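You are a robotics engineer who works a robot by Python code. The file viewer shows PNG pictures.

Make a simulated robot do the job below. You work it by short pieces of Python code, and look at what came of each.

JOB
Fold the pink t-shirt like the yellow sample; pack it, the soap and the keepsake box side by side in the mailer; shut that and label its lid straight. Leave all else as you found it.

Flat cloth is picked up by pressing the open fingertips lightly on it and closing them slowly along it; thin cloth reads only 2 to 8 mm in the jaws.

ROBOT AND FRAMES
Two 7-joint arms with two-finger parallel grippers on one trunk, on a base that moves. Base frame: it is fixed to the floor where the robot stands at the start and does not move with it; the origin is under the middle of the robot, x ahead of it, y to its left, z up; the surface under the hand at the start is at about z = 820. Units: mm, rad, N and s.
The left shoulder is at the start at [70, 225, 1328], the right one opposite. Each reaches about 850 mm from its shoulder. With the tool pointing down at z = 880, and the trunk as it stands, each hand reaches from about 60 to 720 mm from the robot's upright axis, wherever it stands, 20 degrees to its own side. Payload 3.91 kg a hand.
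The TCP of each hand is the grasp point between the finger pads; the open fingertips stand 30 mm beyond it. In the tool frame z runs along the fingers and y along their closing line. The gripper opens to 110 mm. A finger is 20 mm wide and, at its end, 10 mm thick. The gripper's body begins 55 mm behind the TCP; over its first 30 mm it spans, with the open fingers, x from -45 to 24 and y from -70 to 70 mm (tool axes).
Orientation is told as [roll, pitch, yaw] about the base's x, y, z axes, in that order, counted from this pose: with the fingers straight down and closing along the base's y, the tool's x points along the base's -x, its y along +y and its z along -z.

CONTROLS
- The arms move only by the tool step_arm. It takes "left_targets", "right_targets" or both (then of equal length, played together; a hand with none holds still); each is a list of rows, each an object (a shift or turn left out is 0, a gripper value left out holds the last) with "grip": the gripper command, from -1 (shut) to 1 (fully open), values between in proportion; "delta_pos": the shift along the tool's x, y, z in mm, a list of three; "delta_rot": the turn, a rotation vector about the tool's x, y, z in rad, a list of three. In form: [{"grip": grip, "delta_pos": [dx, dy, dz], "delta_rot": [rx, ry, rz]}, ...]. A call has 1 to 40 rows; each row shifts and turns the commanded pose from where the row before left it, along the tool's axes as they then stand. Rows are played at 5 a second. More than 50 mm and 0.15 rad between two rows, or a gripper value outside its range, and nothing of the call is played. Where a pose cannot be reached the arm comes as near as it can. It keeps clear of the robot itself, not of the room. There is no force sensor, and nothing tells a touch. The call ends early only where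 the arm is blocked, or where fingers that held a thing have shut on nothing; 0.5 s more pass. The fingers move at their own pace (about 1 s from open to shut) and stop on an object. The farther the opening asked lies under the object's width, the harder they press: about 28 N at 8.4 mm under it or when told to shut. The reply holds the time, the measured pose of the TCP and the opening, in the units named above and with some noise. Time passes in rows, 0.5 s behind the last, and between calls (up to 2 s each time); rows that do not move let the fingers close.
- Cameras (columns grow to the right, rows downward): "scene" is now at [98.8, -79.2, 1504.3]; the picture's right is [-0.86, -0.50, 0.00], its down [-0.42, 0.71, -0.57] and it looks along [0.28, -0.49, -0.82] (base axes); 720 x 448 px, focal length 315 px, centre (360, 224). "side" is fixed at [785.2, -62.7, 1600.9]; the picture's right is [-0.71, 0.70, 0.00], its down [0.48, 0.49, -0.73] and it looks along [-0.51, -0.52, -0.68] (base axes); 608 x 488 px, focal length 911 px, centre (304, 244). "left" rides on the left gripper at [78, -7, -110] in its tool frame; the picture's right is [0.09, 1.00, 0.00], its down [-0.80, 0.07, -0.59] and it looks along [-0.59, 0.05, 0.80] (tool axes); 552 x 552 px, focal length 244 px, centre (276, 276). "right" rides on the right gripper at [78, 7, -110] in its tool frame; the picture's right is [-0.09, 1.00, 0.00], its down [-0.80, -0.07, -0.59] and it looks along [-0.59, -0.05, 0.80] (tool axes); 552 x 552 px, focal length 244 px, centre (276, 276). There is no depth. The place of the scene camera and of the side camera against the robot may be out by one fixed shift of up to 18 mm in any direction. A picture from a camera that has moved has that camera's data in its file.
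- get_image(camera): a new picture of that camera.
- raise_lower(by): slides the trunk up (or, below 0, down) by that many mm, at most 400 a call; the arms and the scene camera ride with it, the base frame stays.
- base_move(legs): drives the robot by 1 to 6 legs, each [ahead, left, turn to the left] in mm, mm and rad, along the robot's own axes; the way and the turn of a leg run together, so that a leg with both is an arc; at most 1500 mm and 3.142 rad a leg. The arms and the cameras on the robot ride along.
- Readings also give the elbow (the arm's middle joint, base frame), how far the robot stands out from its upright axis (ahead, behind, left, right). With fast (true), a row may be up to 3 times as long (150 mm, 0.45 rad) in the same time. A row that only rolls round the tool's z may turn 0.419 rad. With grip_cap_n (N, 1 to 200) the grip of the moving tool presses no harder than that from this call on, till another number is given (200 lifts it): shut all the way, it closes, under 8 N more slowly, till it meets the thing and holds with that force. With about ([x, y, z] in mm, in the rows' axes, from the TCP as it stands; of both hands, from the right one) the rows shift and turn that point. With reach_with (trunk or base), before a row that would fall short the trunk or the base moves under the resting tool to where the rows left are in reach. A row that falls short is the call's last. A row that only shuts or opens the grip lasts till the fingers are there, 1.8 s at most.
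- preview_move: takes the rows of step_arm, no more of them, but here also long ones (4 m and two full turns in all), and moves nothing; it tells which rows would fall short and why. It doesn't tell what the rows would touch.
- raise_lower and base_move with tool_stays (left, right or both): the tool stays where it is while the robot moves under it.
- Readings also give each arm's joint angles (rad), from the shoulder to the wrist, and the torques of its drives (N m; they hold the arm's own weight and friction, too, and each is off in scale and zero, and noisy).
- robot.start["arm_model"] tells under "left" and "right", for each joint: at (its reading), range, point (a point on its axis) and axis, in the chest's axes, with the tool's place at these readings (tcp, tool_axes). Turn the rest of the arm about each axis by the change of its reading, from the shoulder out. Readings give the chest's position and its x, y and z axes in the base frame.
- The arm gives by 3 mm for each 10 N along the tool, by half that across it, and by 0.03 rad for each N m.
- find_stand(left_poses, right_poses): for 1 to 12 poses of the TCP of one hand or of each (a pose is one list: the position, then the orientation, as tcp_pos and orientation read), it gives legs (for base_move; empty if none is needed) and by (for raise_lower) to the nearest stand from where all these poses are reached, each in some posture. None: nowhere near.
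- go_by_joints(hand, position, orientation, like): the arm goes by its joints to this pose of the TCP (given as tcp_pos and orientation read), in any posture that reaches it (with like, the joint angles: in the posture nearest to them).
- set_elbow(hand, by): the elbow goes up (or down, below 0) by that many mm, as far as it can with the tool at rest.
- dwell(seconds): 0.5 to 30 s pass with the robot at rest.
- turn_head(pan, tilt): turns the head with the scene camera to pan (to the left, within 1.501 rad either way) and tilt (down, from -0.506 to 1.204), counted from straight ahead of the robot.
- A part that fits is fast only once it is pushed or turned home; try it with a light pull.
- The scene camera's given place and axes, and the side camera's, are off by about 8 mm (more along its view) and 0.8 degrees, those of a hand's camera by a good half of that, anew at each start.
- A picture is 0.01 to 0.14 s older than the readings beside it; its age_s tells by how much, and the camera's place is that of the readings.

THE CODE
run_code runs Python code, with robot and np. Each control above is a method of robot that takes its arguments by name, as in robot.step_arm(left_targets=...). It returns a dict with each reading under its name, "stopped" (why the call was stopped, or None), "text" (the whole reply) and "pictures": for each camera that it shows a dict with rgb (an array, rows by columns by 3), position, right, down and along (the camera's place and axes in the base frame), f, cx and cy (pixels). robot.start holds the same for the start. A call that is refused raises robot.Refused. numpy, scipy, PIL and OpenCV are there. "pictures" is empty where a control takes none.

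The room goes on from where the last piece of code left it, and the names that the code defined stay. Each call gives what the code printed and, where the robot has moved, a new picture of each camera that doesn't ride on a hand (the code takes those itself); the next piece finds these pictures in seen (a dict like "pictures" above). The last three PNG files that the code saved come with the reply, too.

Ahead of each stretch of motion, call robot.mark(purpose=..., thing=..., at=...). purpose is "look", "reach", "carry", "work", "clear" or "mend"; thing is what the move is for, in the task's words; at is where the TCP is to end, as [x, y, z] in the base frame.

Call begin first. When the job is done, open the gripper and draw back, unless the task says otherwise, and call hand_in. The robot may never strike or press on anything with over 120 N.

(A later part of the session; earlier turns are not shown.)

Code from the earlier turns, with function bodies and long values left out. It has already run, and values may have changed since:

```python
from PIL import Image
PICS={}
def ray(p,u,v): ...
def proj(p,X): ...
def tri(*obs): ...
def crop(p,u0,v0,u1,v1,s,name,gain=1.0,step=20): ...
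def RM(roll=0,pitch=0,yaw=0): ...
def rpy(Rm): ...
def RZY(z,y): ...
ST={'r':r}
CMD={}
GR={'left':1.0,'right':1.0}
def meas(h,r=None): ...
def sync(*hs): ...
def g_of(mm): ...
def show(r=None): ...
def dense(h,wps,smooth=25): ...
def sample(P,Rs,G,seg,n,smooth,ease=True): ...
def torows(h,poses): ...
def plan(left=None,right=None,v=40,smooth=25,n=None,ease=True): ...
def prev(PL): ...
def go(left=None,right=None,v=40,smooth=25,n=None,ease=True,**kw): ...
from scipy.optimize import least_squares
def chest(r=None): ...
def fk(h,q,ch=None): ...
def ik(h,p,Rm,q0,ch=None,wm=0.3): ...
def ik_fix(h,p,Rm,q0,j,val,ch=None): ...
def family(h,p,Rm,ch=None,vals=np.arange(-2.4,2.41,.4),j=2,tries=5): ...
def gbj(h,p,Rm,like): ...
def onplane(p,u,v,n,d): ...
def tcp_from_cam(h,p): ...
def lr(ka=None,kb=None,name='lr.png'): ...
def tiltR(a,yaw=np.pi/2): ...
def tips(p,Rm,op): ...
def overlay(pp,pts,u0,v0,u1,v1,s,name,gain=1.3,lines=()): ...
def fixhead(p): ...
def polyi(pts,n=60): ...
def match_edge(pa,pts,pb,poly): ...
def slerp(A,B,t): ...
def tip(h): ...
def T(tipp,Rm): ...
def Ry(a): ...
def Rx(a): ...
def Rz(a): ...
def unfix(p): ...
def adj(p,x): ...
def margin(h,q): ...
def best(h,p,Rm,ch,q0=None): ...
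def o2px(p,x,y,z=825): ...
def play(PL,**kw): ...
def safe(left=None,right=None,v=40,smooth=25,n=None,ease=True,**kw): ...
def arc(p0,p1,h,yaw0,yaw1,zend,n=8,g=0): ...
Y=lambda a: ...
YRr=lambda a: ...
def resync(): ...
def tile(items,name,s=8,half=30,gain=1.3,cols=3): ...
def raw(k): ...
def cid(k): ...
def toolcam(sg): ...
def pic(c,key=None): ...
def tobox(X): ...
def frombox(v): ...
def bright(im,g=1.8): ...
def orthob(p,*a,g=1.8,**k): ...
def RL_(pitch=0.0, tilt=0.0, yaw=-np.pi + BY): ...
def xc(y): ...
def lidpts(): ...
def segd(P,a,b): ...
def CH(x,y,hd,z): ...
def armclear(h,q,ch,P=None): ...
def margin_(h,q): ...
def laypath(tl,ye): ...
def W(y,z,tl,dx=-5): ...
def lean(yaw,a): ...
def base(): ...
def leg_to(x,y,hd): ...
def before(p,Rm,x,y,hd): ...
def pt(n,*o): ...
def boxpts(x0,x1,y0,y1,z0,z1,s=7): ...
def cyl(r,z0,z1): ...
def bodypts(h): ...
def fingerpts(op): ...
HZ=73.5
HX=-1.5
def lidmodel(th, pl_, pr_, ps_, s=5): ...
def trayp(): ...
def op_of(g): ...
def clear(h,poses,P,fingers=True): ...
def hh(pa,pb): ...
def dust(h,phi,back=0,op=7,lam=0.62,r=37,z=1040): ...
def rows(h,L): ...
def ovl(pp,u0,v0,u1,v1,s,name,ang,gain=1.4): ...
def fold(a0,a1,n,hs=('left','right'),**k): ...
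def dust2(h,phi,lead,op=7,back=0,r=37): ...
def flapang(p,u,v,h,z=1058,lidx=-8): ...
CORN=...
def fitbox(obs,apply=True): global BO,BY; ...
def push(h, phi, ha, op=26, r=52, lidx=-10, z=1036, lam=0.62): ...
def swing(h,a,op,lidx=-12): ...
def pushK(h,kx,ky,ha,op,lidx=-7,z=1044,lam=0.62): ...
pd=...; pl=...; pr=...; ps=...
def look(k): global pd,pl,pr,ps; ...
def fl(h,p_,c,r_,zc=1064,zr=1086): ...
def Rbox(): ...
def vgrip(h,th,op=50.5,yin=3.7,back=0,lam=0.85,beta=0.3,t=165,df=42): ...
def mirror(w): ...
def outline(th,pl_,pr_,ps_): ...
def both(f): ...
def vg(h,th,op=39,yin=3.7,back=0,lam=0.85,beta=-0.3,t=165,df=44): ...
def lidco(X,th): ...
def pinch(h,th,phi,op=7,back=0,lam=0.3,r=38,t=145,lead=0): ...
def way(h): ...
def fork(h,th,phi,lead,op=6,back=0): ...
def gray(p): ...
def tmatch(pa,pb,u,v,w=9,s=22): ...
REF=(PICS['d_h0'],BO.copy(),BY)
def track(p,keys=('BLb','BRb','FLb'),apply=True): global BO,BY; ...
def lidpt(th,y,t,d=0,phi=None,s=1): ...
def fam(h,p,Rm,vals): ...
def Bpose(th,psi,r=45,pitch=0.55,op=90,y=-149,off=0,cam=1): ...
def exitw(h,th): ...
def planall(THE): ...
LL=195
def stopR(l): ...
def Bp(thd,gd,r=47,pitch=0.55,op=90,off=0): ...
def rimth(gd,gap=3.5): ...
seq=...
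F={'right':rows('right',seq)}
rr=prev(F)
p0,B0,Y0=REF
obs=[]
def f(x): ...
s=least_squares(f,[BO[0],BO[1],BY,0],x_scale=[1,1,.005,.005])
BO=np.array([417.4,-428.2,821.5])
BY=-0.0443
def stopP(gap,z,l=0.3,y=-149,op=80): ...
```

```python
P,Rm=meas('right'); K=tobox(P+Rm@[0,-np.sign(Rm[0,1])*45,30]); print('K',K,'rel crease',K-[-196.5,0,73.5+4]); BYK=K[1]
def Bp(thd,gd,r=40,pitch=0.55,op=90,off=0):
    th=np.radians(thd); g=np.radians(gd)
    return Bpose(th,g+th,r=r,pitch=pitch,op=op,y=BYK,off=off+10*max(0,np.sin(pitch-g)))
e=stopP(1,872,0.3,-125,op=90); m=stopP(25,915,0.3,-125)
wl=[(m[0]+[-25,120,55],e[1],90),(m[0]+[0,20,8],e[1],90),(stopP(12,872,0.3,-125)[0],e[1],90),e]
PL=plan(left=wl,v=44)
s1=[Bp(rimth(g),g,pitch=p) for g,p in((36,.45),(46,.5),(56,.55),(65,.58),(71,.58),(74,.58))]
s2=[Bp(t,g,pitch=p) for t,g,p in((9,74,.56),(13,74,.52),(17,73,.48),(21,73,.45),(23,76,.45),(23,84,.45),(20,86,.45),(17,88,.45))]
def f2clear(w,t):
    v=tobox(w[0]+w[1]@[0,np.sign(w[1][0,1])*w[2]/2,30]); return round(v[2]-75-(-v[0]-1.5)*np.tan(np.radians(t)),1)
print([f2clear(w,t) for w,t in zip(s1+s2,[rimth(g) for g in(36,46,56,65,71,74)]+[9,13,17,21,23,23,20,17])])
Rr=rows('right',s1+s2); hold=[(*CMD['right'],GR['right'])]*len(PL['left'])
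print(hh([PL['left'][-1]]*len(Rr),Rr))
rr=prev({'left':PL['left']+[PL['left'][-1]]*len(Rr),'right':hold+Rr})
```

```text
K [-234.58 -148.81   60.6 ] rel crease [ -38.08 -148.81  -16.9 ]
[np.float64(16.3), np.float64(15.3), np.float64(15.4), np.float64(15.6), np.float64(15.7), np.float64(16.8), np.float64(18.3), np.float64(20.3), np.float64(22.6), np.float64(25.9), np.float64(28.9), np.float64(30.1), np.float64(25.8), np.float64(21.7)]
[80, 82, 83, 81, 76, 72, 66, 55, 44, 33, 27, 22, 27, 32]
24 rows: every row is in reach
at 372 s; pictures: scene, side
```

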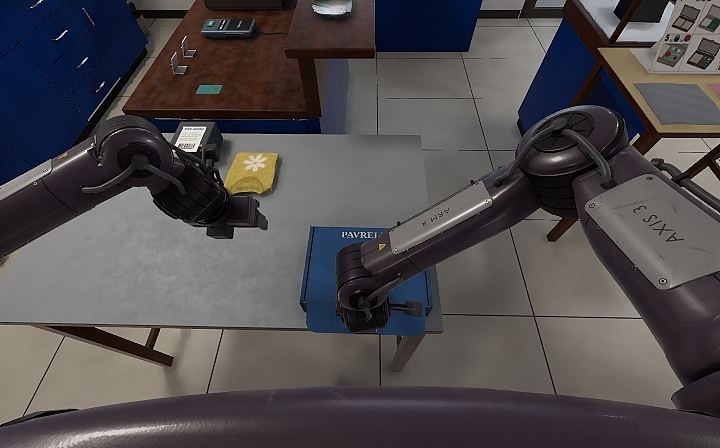

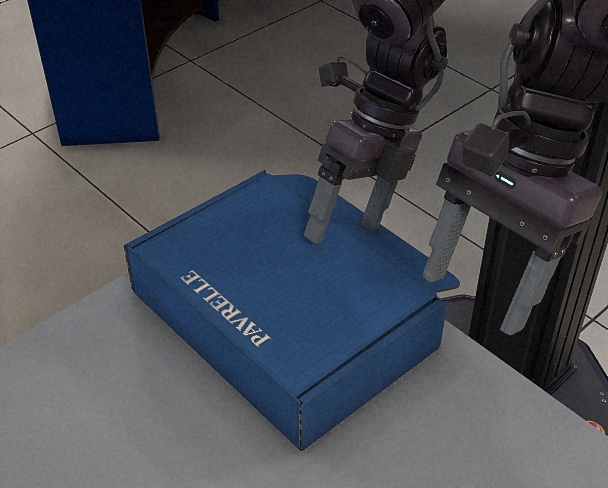

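```python
robot.mark(purpose='reach',thing='mailer back wall',at=[float(x) for x in e[0]])
play(PL); show(); look('i1')
ovl(pl,50,100,500,330,2.5,'b.png',(0.02,1.55,1.55,0.45))
robot.mark(purpose='work',thing='mailer tuck flap',at=[float(x) for x in s1[3][0]])
s1=[Bp(rimth(g),g,r=41,pitch=p,off=o) for g,p,o in((36,.45,-3),(46,.5,-3.5),(56,.55,-4),(65,.58,-4.5))]
play({'right':rows('right',s1)}); show(); look('i2')
A0=(np.radians(rimth(65)),1.55,1.55,np.radians(65+rimth(65)))
ovl(pd,100,100,510,480,2.5,'a.png',A0); ovl(pr,50,0,500,330,2.5,'c.png',A0);
```

```text
t 375.3 stopped None | base [-156.7, -559.4, -0.018] chest z 1414.5
left [ 422.4 -553.7  901. ] [0.002, 0.302, 3.1] open 89.4 err [ 0.7 -0.2  0.3] elbow [165.0, -328.0, 1245.0] q [0.96, 0.11, -1.4, 0.86, -0.89, -0.65, -1.17]
right [ 207.  -567.   927.2] [-0.407, 0.002, 1.55] open 89.4 err [0.4 0.4 3.1] elbow [201.0, -786.0, 1341.0] q [1.36, 0.03, -2.23, 1.73, -1.0, -0.71, 1.7]
t 376.5 stopped None | base [-156.8, -559.4, -0.018] chest z 1413.0
left [ 424.8 -552.3  901.8] [-0.002, 0.305, 3.096] open 89.8 err [3.1 1.2 1.1] elbow [166.0, -329.0, 1245.0] q [0.96, 0.11, -1.4, 0.86, -0.88, -0.65, -1.18]
right [ 215.  -568.1  921.6] [-0.545, 0.003, 1.532] open 90.4 err [-6.6  0.4  3.5] elbow [194.0, -783.0, 1318.0] q [1.29, 0.02, -2.22, 1.7, -1.04, -0.9, 1.73]
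at 377 s; pictures: scene, side, b.png, a.png, c.png
```

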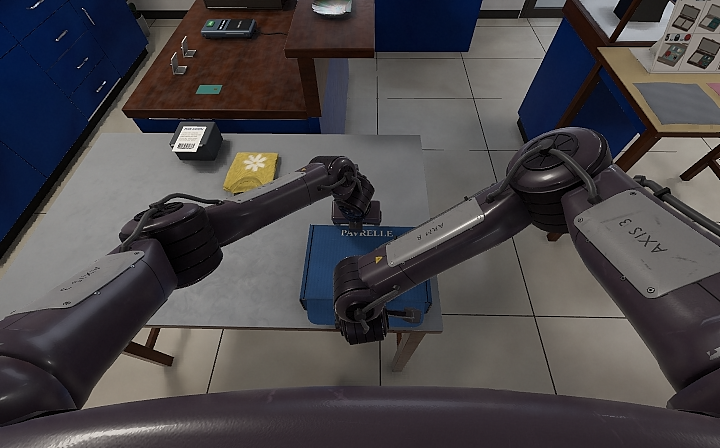

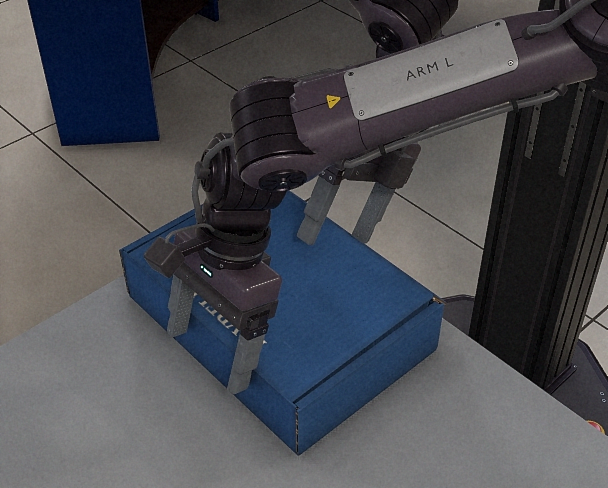

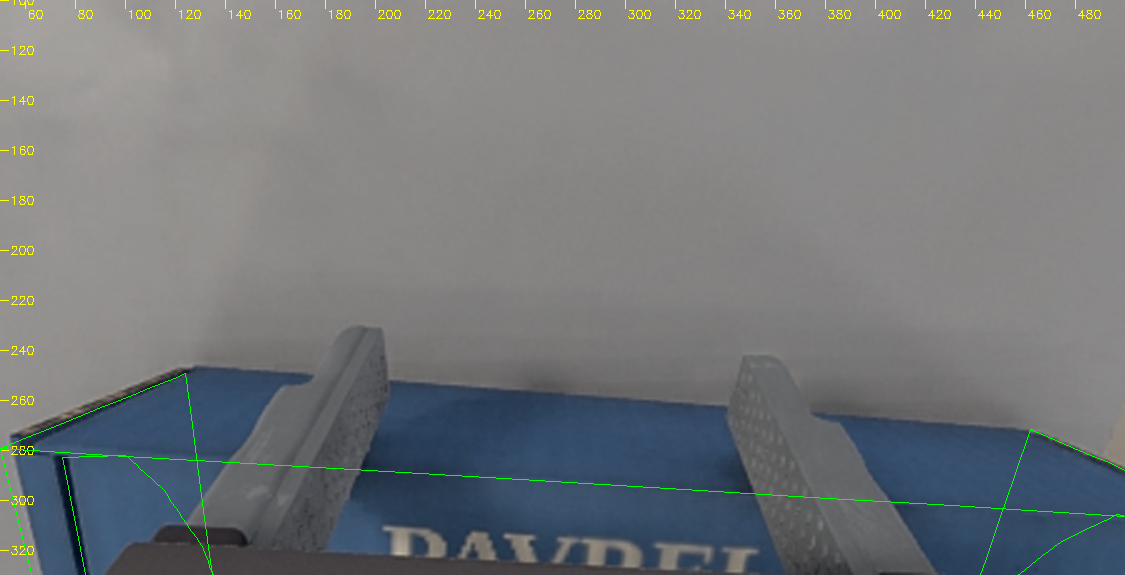

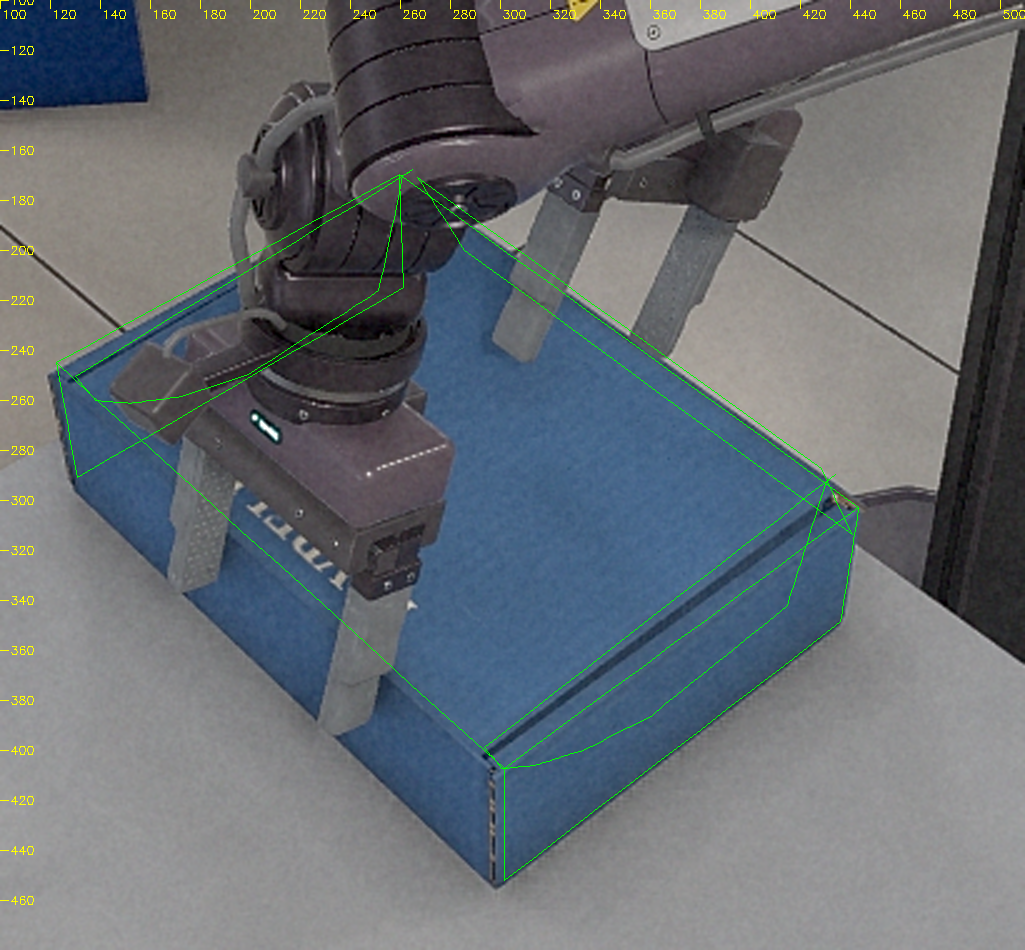

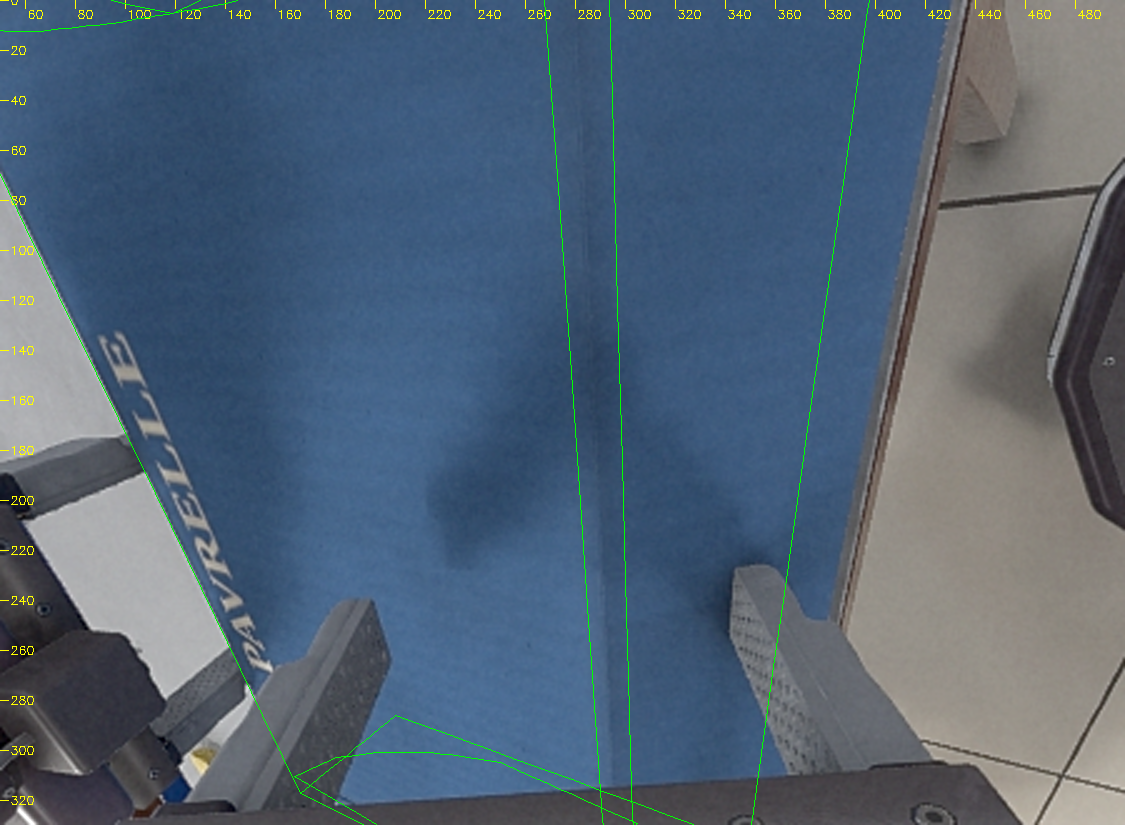

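```python
track(pd,keys=('BLb','BRb','FLb'))
crop(pr,250,0,460,330,4,'c.png',1.3,step=10); crop(pd,410,275,460,335,14,'b.png',1.6,step=10); crop(ps,290,285,445,340,8,'a.png',1.6,step=10)
def linefit(p,pts):
    # plane through camera and an image line -> 2D line in box x-z for features parallel to box y
    o=tobox(ray(p,*pts[0])[0]); out=[]
    for u,v in pts:
        w=Rbox().T@ray(p,u,v)[1]; out.append(w[[0,2]]/np.linalg.norm(w[[0,2]]))
    return o[[0,2]],np.array(out)
print(linefit(pr,[(283,5),(288,150),(293,305)])); print(linefit(pr,[(430,5),(410,120),(387,245)]))
P,Rm=meas('right'); print('K',tobox(P+Rm@[0,-np.sign(Rm[0,1])*45.2,30]))
print(ST['r']['right_joint torques'],ST['r']['left_joint torques'])
```

```text
BLb [-2.5 -2. ] 0.97
BRb [ 3.  -3.5] 0.99
FLb [0.75 0.5 ] 0.99
[ 421.97 -427.66   -0.04] [ 0.3  0.2 -0.3 -0.4 -0.1  0.1]
(array([-265.08,  189.04]), array([[ 0.48, -0.88],
       [ 0.49, -0.87],
       [ 0.51, -0.86]]))
(array([-265.08,  189.04]), array([[ 0.12, -0.99],
       [ 0.11, -0.99],
       [ 0.11, -0.99]]))
K [-224.5  -148.46   51.01]
[20.46, 2.3, 7.44, -6.74, 0.3, -3.27, 0.16] [13.76, -4.61, 4.24, 5.77, -0.42, 0.57, 0.21]
at 377 s; pictures: c.png, b.png, a.png
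```

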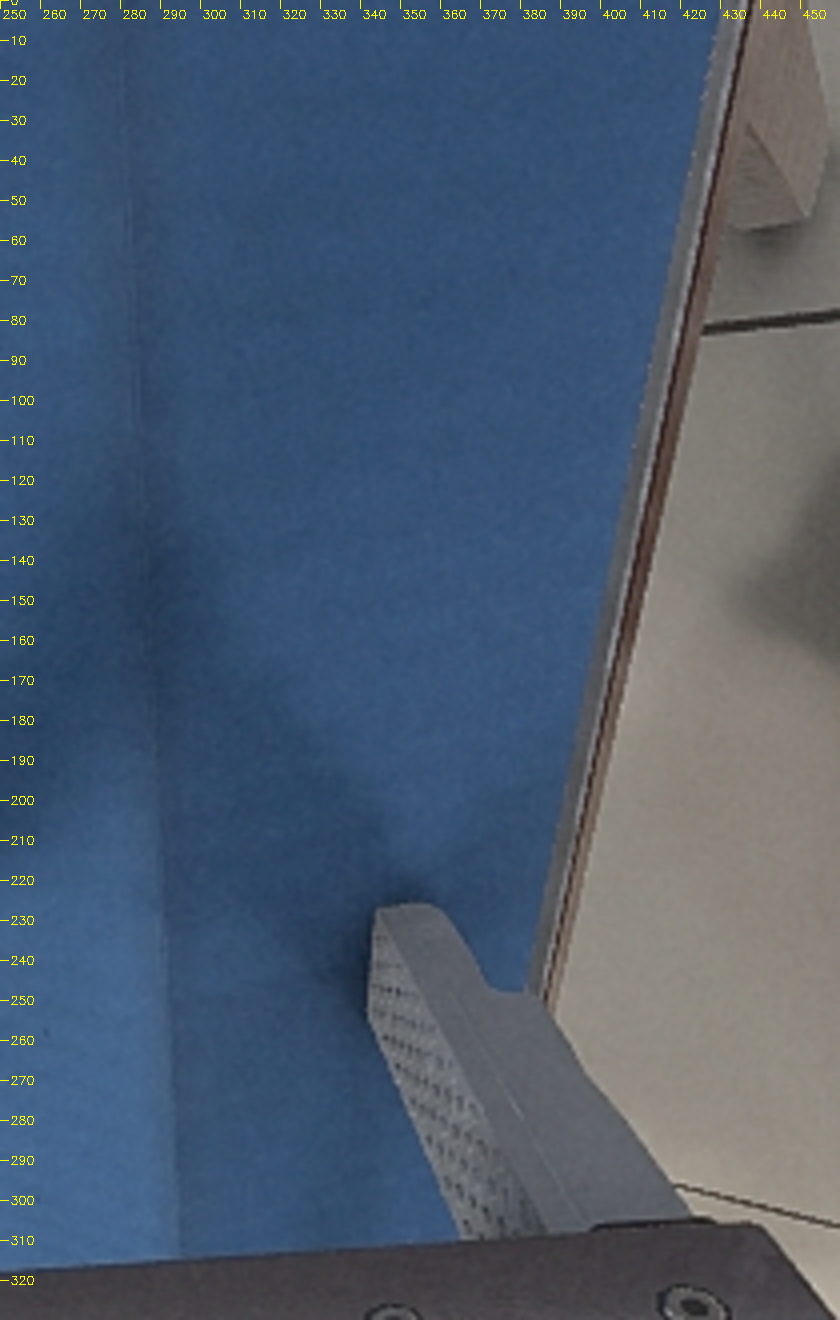

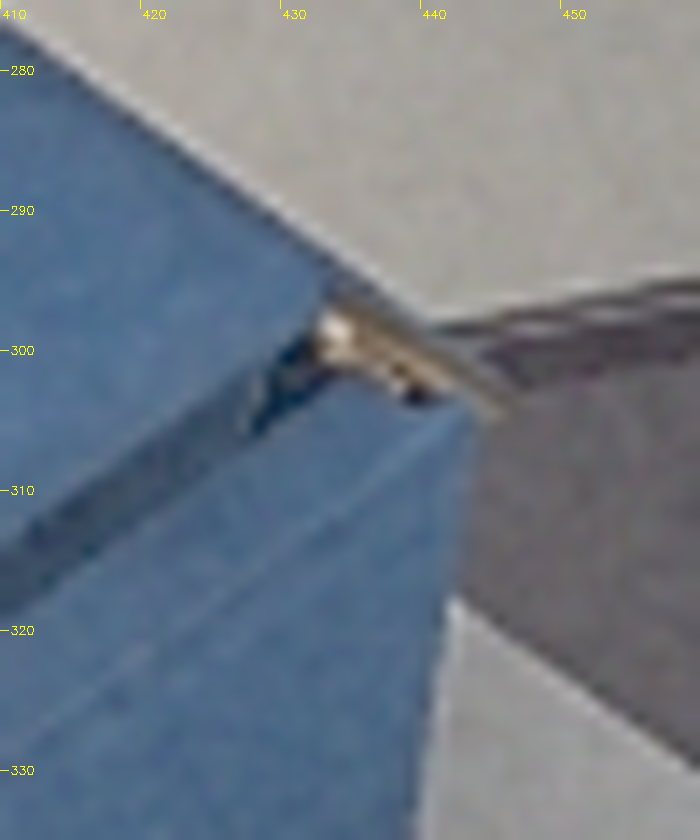

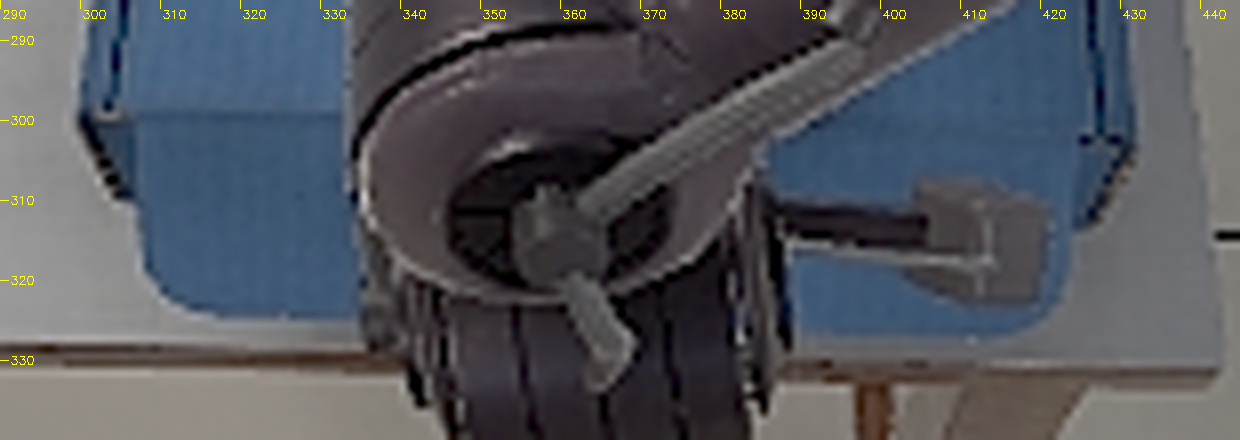

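```python
r=look('n0')
show(r)
from PIL import Image
Image.fromarray(pd['rgb']).resize((1216,976)).save('a.png')
Image.fromarray(pr['rgb']).resize((1104,1104)).save('b.png')
Image.fromarray(ps['rgb']).resize((1440,896)).save('c.png')
print(BO,BY,BYK,HX,HZ,LL)
print(r['text'])
```

```text
Traceback (most recent call last):
  File "code178", line 2, in <module>
    show(r)
    ~~~~^^^
  File "code5", line 20, in show
    print('t',r['time'],'stopped',r['stopped'],'| base',r['robot x, y, heading'],'chest z',r['chest position'][2])
              ~^^^^^^^^
KeyError: 'time'
at 377 s; pictures: none, as the robot has not moved
```

```python
show()
from PIL import Image
Image.fromarray(pd['rgb']).resize((1216,976),Image.BICUBIC).save('a.png')
Image.fromarray(pr['rgb']).resize((1104,1104),Image.BICUBIC).save('b.png')
Image.fromarray(ps['rgb']).resize((1440,896),Image.BICUBIC).save('c.png')
print(BO,BY,BYK,HX,HZ,LL)
print(ST['r']['text'])
```

```text
t 376.5 stopped None | base [-156.8, -559.4, -0.018] chest z 1413.0
left [ 424.8 -552.3  901.8] [-0.002, 0.305, 3.096] open 89.8 err [3.1 1.2 1.1] elbow [166.0, -329.0, 1245.0] q [0.96, 0.11, -1.4, 0.86, -0.88, -0.65, -1.18]
right [ 215.  -568.1  921.6] [-0.545, 0.003, 1.532] open 90.4 err [-6.6  0.4  3.5] elbow [194.0, -783.0, 1318.0] q [1.29, 0.02, -2.22, 1.7, -1.04, -0.9, 1.73]
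[ 421.97 -427.66  821.5 ] -0.03856100627755653 -148.80569631653526 -1.5 73.5 195
time: 376.5
left_tcp_pos: [424.8, -552.3, 901.8]
left_orientation: [-0.002, 0.305, 3.096]
left_opening: 89.8
left_joint angles: [0.963, 0.108, -1.396, 0.857, -0.885, -0.649, -1.178]
left_joint torques: [13.76, -4.61, 4.24, 5.77, -0.42, 0.57, 0.21]
left_elbow: [166.0, -329.0, 1245.0]
right_tcp_pos: [215.0, -568.1, 921.6]
right_orientation: [-0.545, 0.003, 1.532]
right_opening: 90.4
right_joint angles: [1.29, 0.023, -2.224, 1.698, -1.037, -0.901, 1.731]
right_joint torques: [20.46, 2.3, 7.44, -6.74, 0.3, -3.27, 0.16]
right_elbow: [194.0, -783.0, 1318.0]
right joints allow a turn about the tool's z of: [4.712, -5.061]
trunk travel left (down, up): [-909.0, 31.0]
robot x, y, heading: [-156.8, -559.4, -0.018]
stands out: [640.0, 260.0, 310.0, 290.0]
chest position: [-153.5, -561.1, 1413.0]
chest axes: [[0.9998, -0.0173, -0.0023], [0.0173, 0.9999, -0.0001], [0.0023, 0.0001, 1.0]]
head pan, tilt: [-0.002, 1.0]
at 377 s; pictures: a.png, b.png, c.png
```

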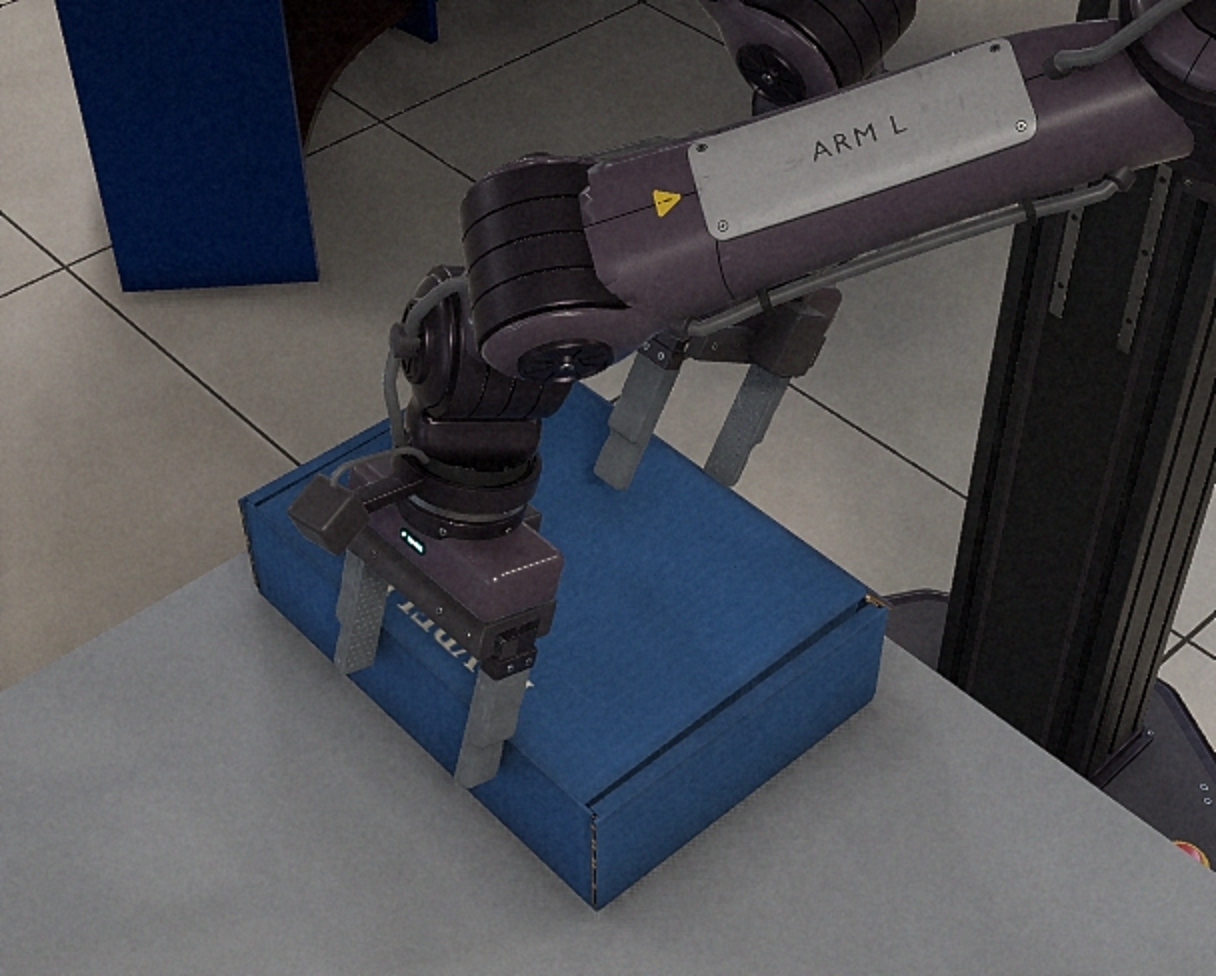

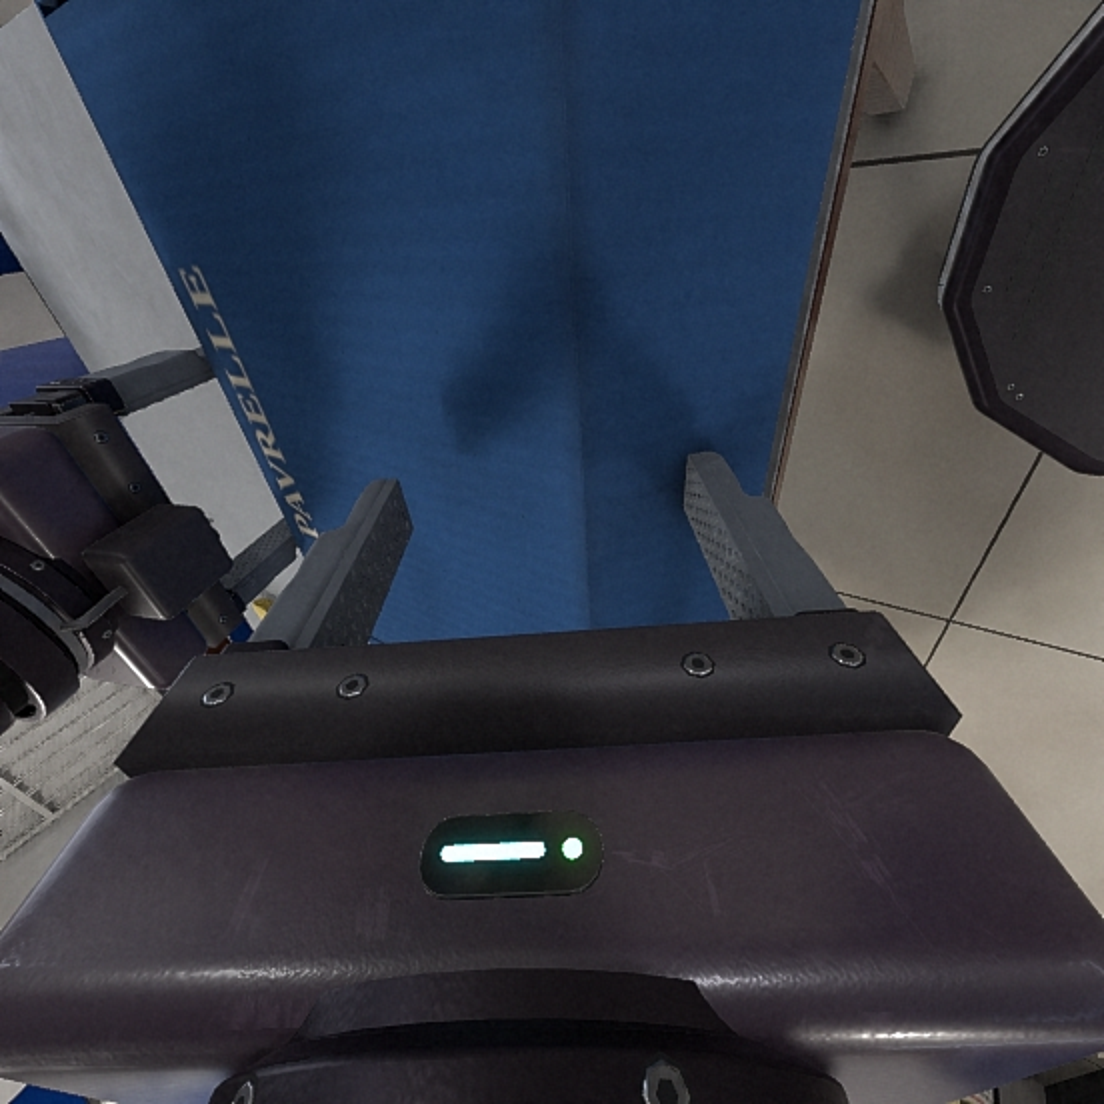

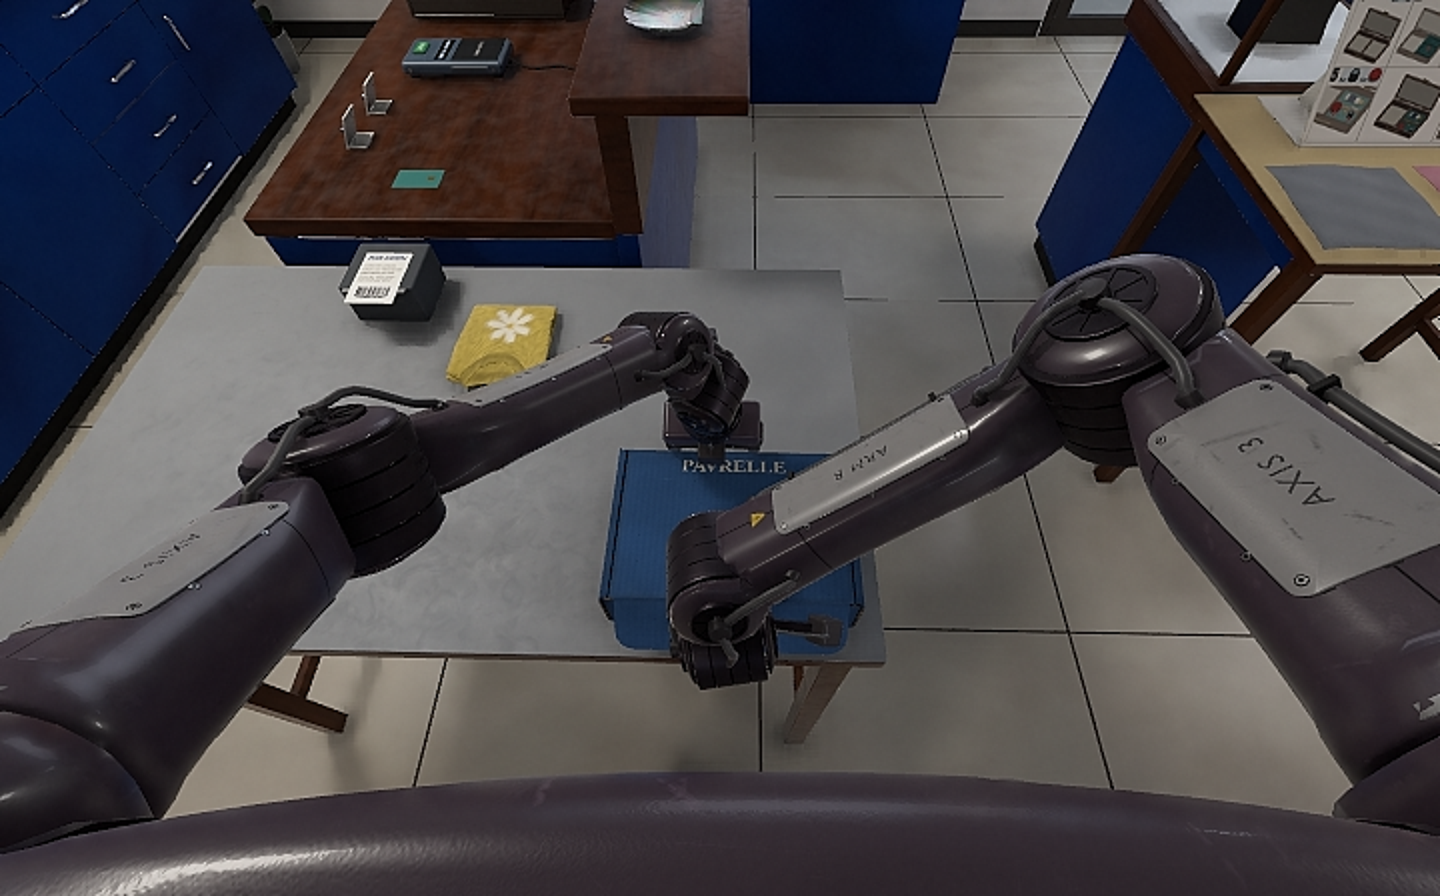

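```python
def Kpt(p,Rm,op):
    sg=-np.sign((Rbox().T@Rm)[0,1]); return tobox(p+Rm@[0,sg*op/2,30])
def force(h):
    p,Rm=meas(h); e=Rm.T@(CMD[h][0]-p); return Rbox().T@(Rm@(e*np.array([10/1.5,10/1.5,10/3])))
def mon(k,tr=True):
    look(k)
    if tr:
        try: track(pd)
        except Exception as e: print('track fail',e)
    p,Rm=meas('right'); op=ST['r']['right_opening']
    print('K',np.round(Kpt(p,Rm,op),1),'Kcmd',np.round(Kpt(*CMD['right'][:2],op),1),'FR',np.round(force('right'),1),'FL',np.round(force('left'),1),'BO',np.round(BO,1),round(BY,4))
    a=Image.fromarray(pd['rgb'][200:400,300:500]).resize((800,800),Image.BICUBIC)
    b=Image.fromarray(pr['rgb'][100:400,200:500]).resize((800,800),Image.BICUBIC)
    im=Image.new('RGB',(1600,800)); im.paste(a,(0,0)); im.paste(b,(800,0)); im=Image.fromarray(np.clip(np.array(im)*1.5,0,255).astype(np.uint8)); im.save('a.png')
p,Rm=meas('right'); print(Kpt(p,Rm,90.4),force('right'),force('left'))
robot.mark(purpose='work',thing="mailer's tuck flap",at=[float(x) for x in CMD['right'][0]+[1,0,5]])
go(right=[(CMD['right'][0]+np.array([1,0,5.]),None,None)],n=3)
mon('n1')
```

```text
[-224.5  -148.46   51.01] [33.14 -0.73 -4.99] [-20.35  -8.88  -7.03]
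t 377.4 stopped None | base [-156.6, -559.4, -0.018] chest z 1412.8
left [ 426.8 -552.2  902.1] [0.0, 0.307, 3.1] open 89.8 err [5.1 1.3 1.4] elbow [166.0, -328.0, 1245.0] q [0.96, 0.11, -1.4, 0.86, -0.88, -0.65, -1.17]
right [ 218.1 -568.8  922.4] [-0.553, 0.002, 1.529] open 91.5 err [-4.5 -0.3 -0.7] elbow [195.0, -784.0, 1318.0] q [1.29, 0.02, -2.22, 1.7, -1.04, -0.91, 1.74]
BLb [-3.5 -0.5] 0.97
BRb [ 0.75 -3.  ] 0.99
FLb [-0.75  1.25] 0.99
[ 423.87 -427.66   -0.04] [-0.1 -0.2  0.1  0.2 -0.1  0.1]
K [-223.7 -148.4   51.3] Kcmd [-217.9 -147.8   51.4] FR [27.   3.3  9.7] FL [-33.3 -10.  -10.1] BO [ 423.9 -427.7  821.5] -0.036
at 378 s; pictures: scene, side, a.png
```

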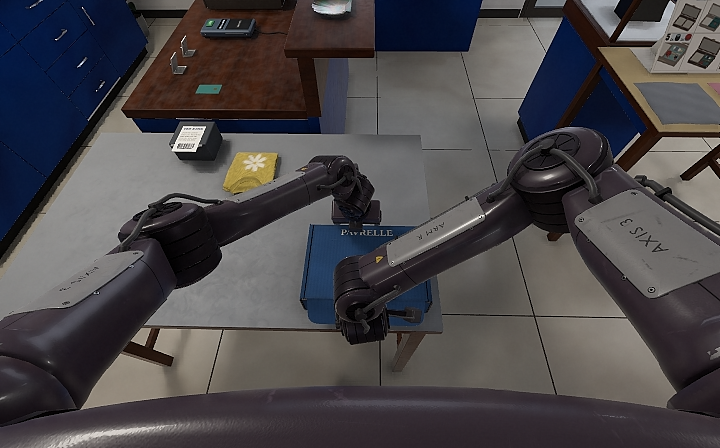

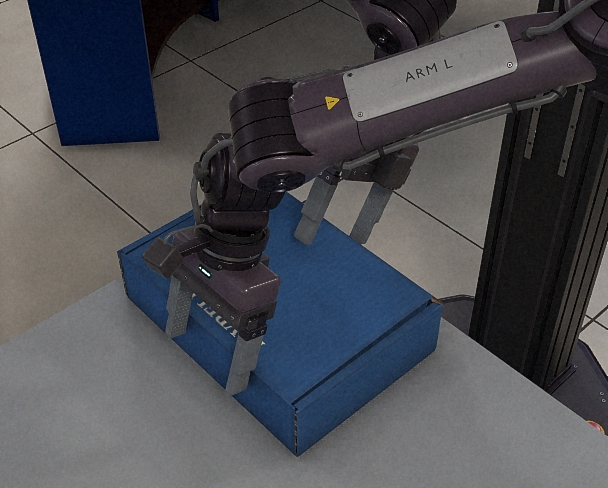

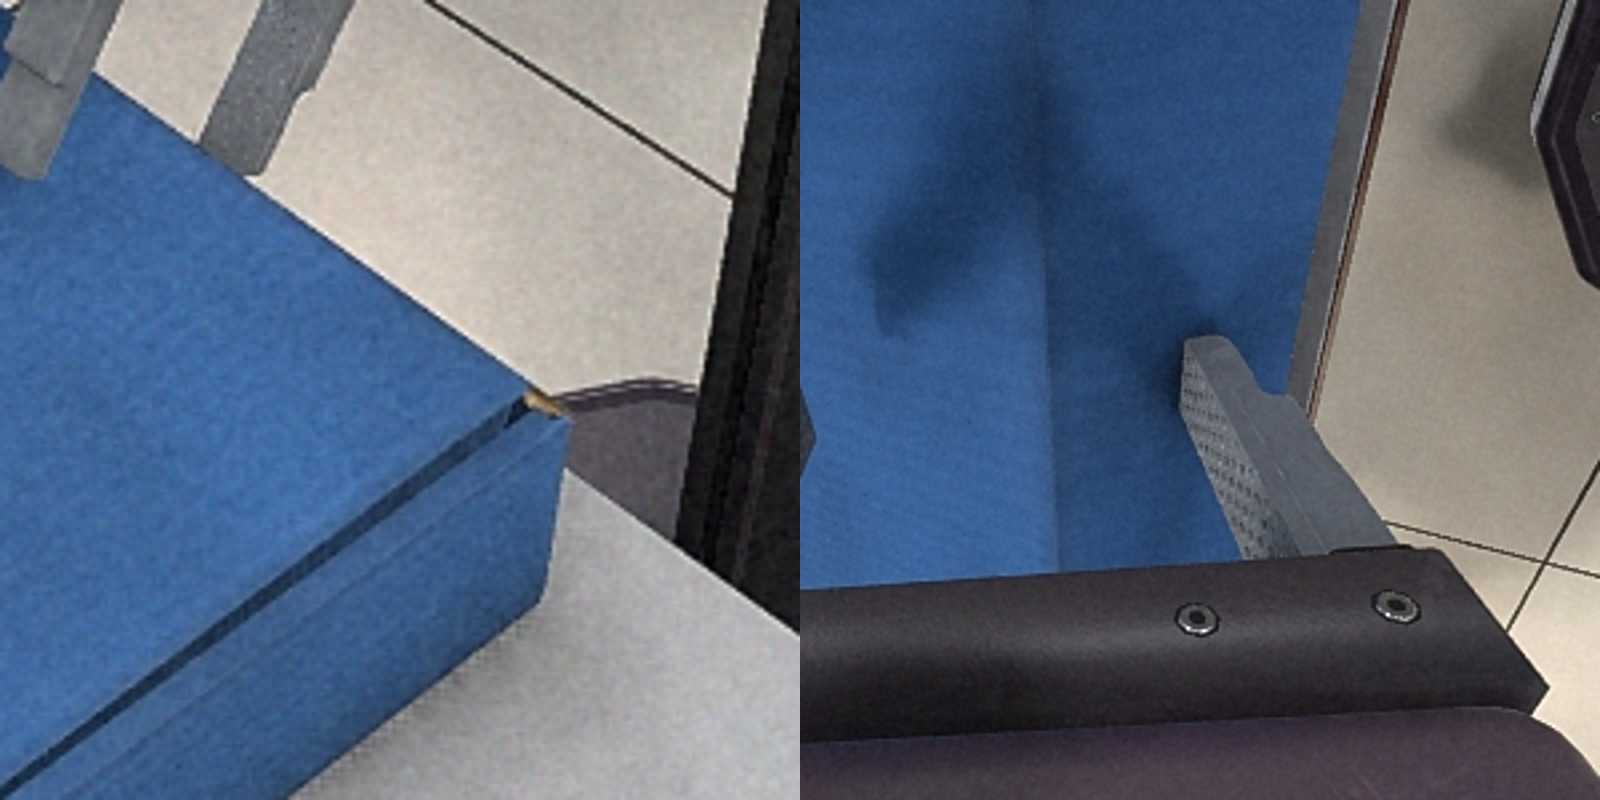

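```python
robot.mark(purpose='work',thing="mailer's tuck flap",at=[float(x) for x in CMD['right'][0]+[-2.5,0,5]])
go(right=[(CMD['right'][0]+np.array([-2.5,0,5.]),None,None)],n=3)
mon('n2')
```

```text
t 378.5 stopped None | base [-156.7, -559.4, -0.018] chest z 1413.0
left [ 426.6 -552.3  902.4] [0.0, 0.309, 3.1] open 89.8 err [4.9 1.2 1.7] elbow [166.0, -327.0, 1245.0] q [0.96, 0.12, -1.4, 0.87, -0.88, -0.65, -1.17]
right [ 216.9 -568.7  928.1] [-0.562, -0.002, 1.527] open 90.8 err [-3.2 -0.2  0. ] elbow [195.0, -785.0, 1319.0] q [1.29, 0.03, -2.21, 1.72, -1.07, -0.93, 1.76]
BLb [-3.5  -0.75] 0.98
BRb [ 1.   -2.75] 0.99
FLb [-0.5  1. ] 0.99
[ 423.61 -427.61   -0.04] [ 0.2 -0.1 -0.  -0.1 -0.2  0.2]
K [-224.  -148.1   57. ] Kcmd [-219.9 -147.8   56.6] FR [18.4  2.3  4.8] FL [-32.4  -9.2 -11. ] BO [ 423.6 -427.6  821.5] -0.0356
at 379 s; pictures: scene, side, a.png
```

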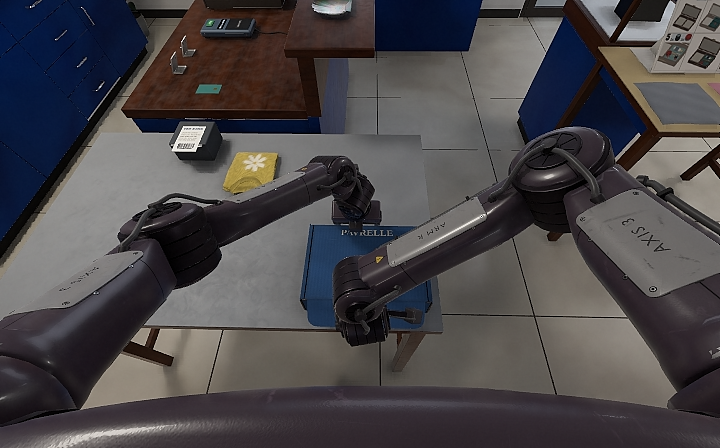

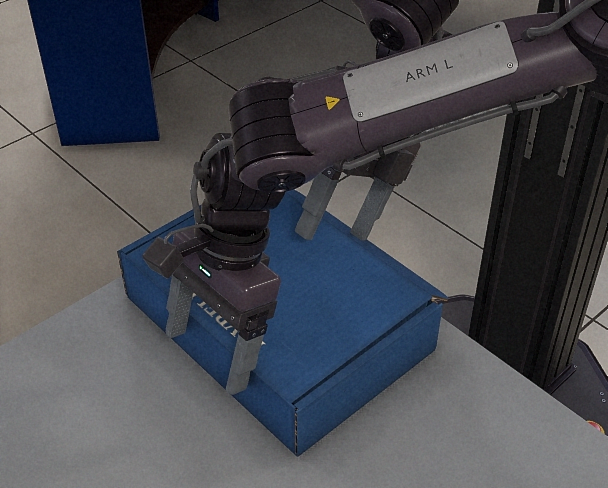

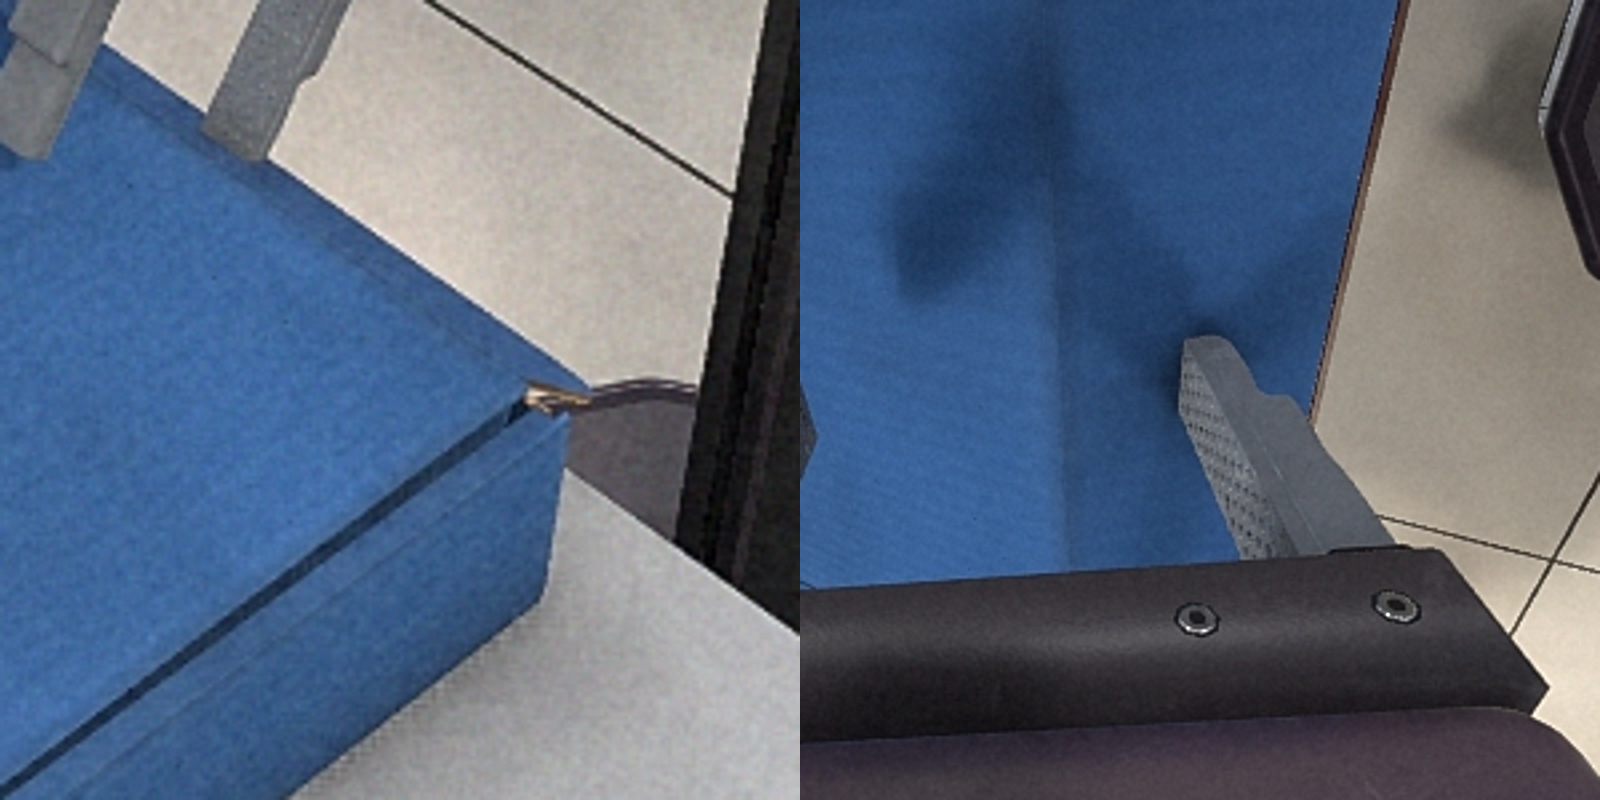

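```python
def KP(x,z,pitch,op,y=None):
    y=BYK if y is None else y
    tz=np.array([np.sin(pitch),0,-np.cos(pitch)]); tx=np.array([0,-1.,0]); Rm=np.stack([tx,np.cross(tz,tx),tz],1)
    sg=-np.sign(Rm[0,1])
    return (frombox(np.array([x,y,z])-Rm@[0,sg*op/2,30]),Rbox()@Rm,op)
B0=BO.copy(); BO=BO+np.array([-4.5,0,0])   # the stop will spring back
W=[KP(-226,76,0.56,94),KP(-250,76,0.52,102),KP(-274,70,0.48,108),KP(-272,50,0.46,108)]
PL=plan(right=rows('right',W),v=14,smooth=10)
print(len(PL['right']))
print(hh([CMD['left']]*len(PL['right']),PL['right']))
for p,Rm,g in PL['right']: print(np.round(Kpt(p,Rm,op_of(g)),1),round(op_of(g)))
```

```text
8
[77, 77, 82, 92, 103, 110, 111, 111]
[-209.  -148.    66.3] 71
[-196.2 -148.5   86.2] 30
[-193.2 -148.8  100.4] 1
[-206.5 -148.8  100.1] 1
[-219.4 -148.8   96.5] 1
[-225.2 -148.8   87.9] 1
[-224.6 -148.8   78.3] 1
[-224.  -148.8   73.8] 1
at 379 s; pictures: none, as the robot has not moved
```

```python
PL=plan(right=W,v=16,smooth=10)
print(len(PL['right']))
print(hh([CMD['left']]*len(PL['right']),PL['right']))
for p,Rm,g in PL['right']: print(np.round(Kpt(p,Rm,op_of(g)),1),round(op_of(g)))
prev(PL)
```

```text
8
[77, 77, 82, 92, 103, 110, 111, 111]
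[-217.4 -147.9   60.9] 91
[-222.6 -148.4   69.4] 93
[-234.1 -148.8   75.5] 97
[-250.5 -148.8   75. ] 102
[-265.7 -148.8   71.6] 106
[-272.9 -148.8   63.4] 108
[-272.4 -148.8   54.4] 108
[-272.  -148.8   50. ] 108
8 rows: every row is in reach
at 379 s; pictures: scene, side
```

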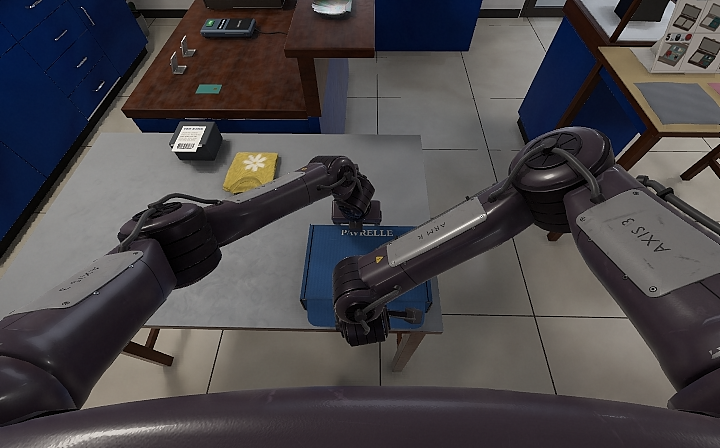

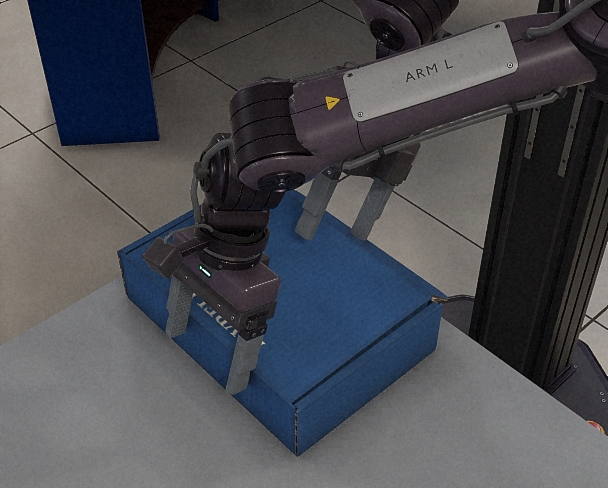

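```python
W=[KP(-226,80,0.56,94),KP(-250,80,0.52,102),KP(-275,73,0.48,108),KP(-273,50,0.46,108)]
robot.mark(purpose='reach',thing="mailer's tuck flap",at=[float(x) for x in W[-1][0]])
go(right=W,v=16,smooth=10)
mon('n3')
Image.fromarray(pr['rgb']).resize((1104,1104),Image.BICUBIC).save('b.png')
```

```text
t 380.6 stopped None | base [-156.8, -559.4, -0.018] chest z 1413.4
left [ 422.8 -553.5  901.1] [0.002, 0.3, 3.1] open 89.4 err [1.1 0.  0.4] elbow [165.0, -327.0, 1244.0] q [0.96, 0.11, -1.4, 0.87, -0.89, -0.66, -1.17]
right [ 176.3 -567.8  922.5] [-0.461, -0.002, 1.536] open 106.1 err [0.3 0.1 0.1] elbow [190.0, -789.0, 1307.0] q [1.25, 0.04, -2.18, 1.77, -1.12, -0.89, 1.79]
BLb [-0.75 -4.25] 0.96
BRb [ 3.5 -4.5] 0.99
FLb [ 1.25 -1.75] 0.99
[ 418.99 -428.33   -0.03] [ 0.2  0.2 -0.2 -0.4 -0.1  0. ]
K [-272.1 -147.3   50.5] Kcmd [-272.4 -147.4   50.4] FR [-1.8 -0.5 -0.9] FL [-7.3 -0.3 -2.6] BO [ 419.  -428.3  821.5] -0.0332
at 381 s; pictures: scene, side, a.png, b.png
```

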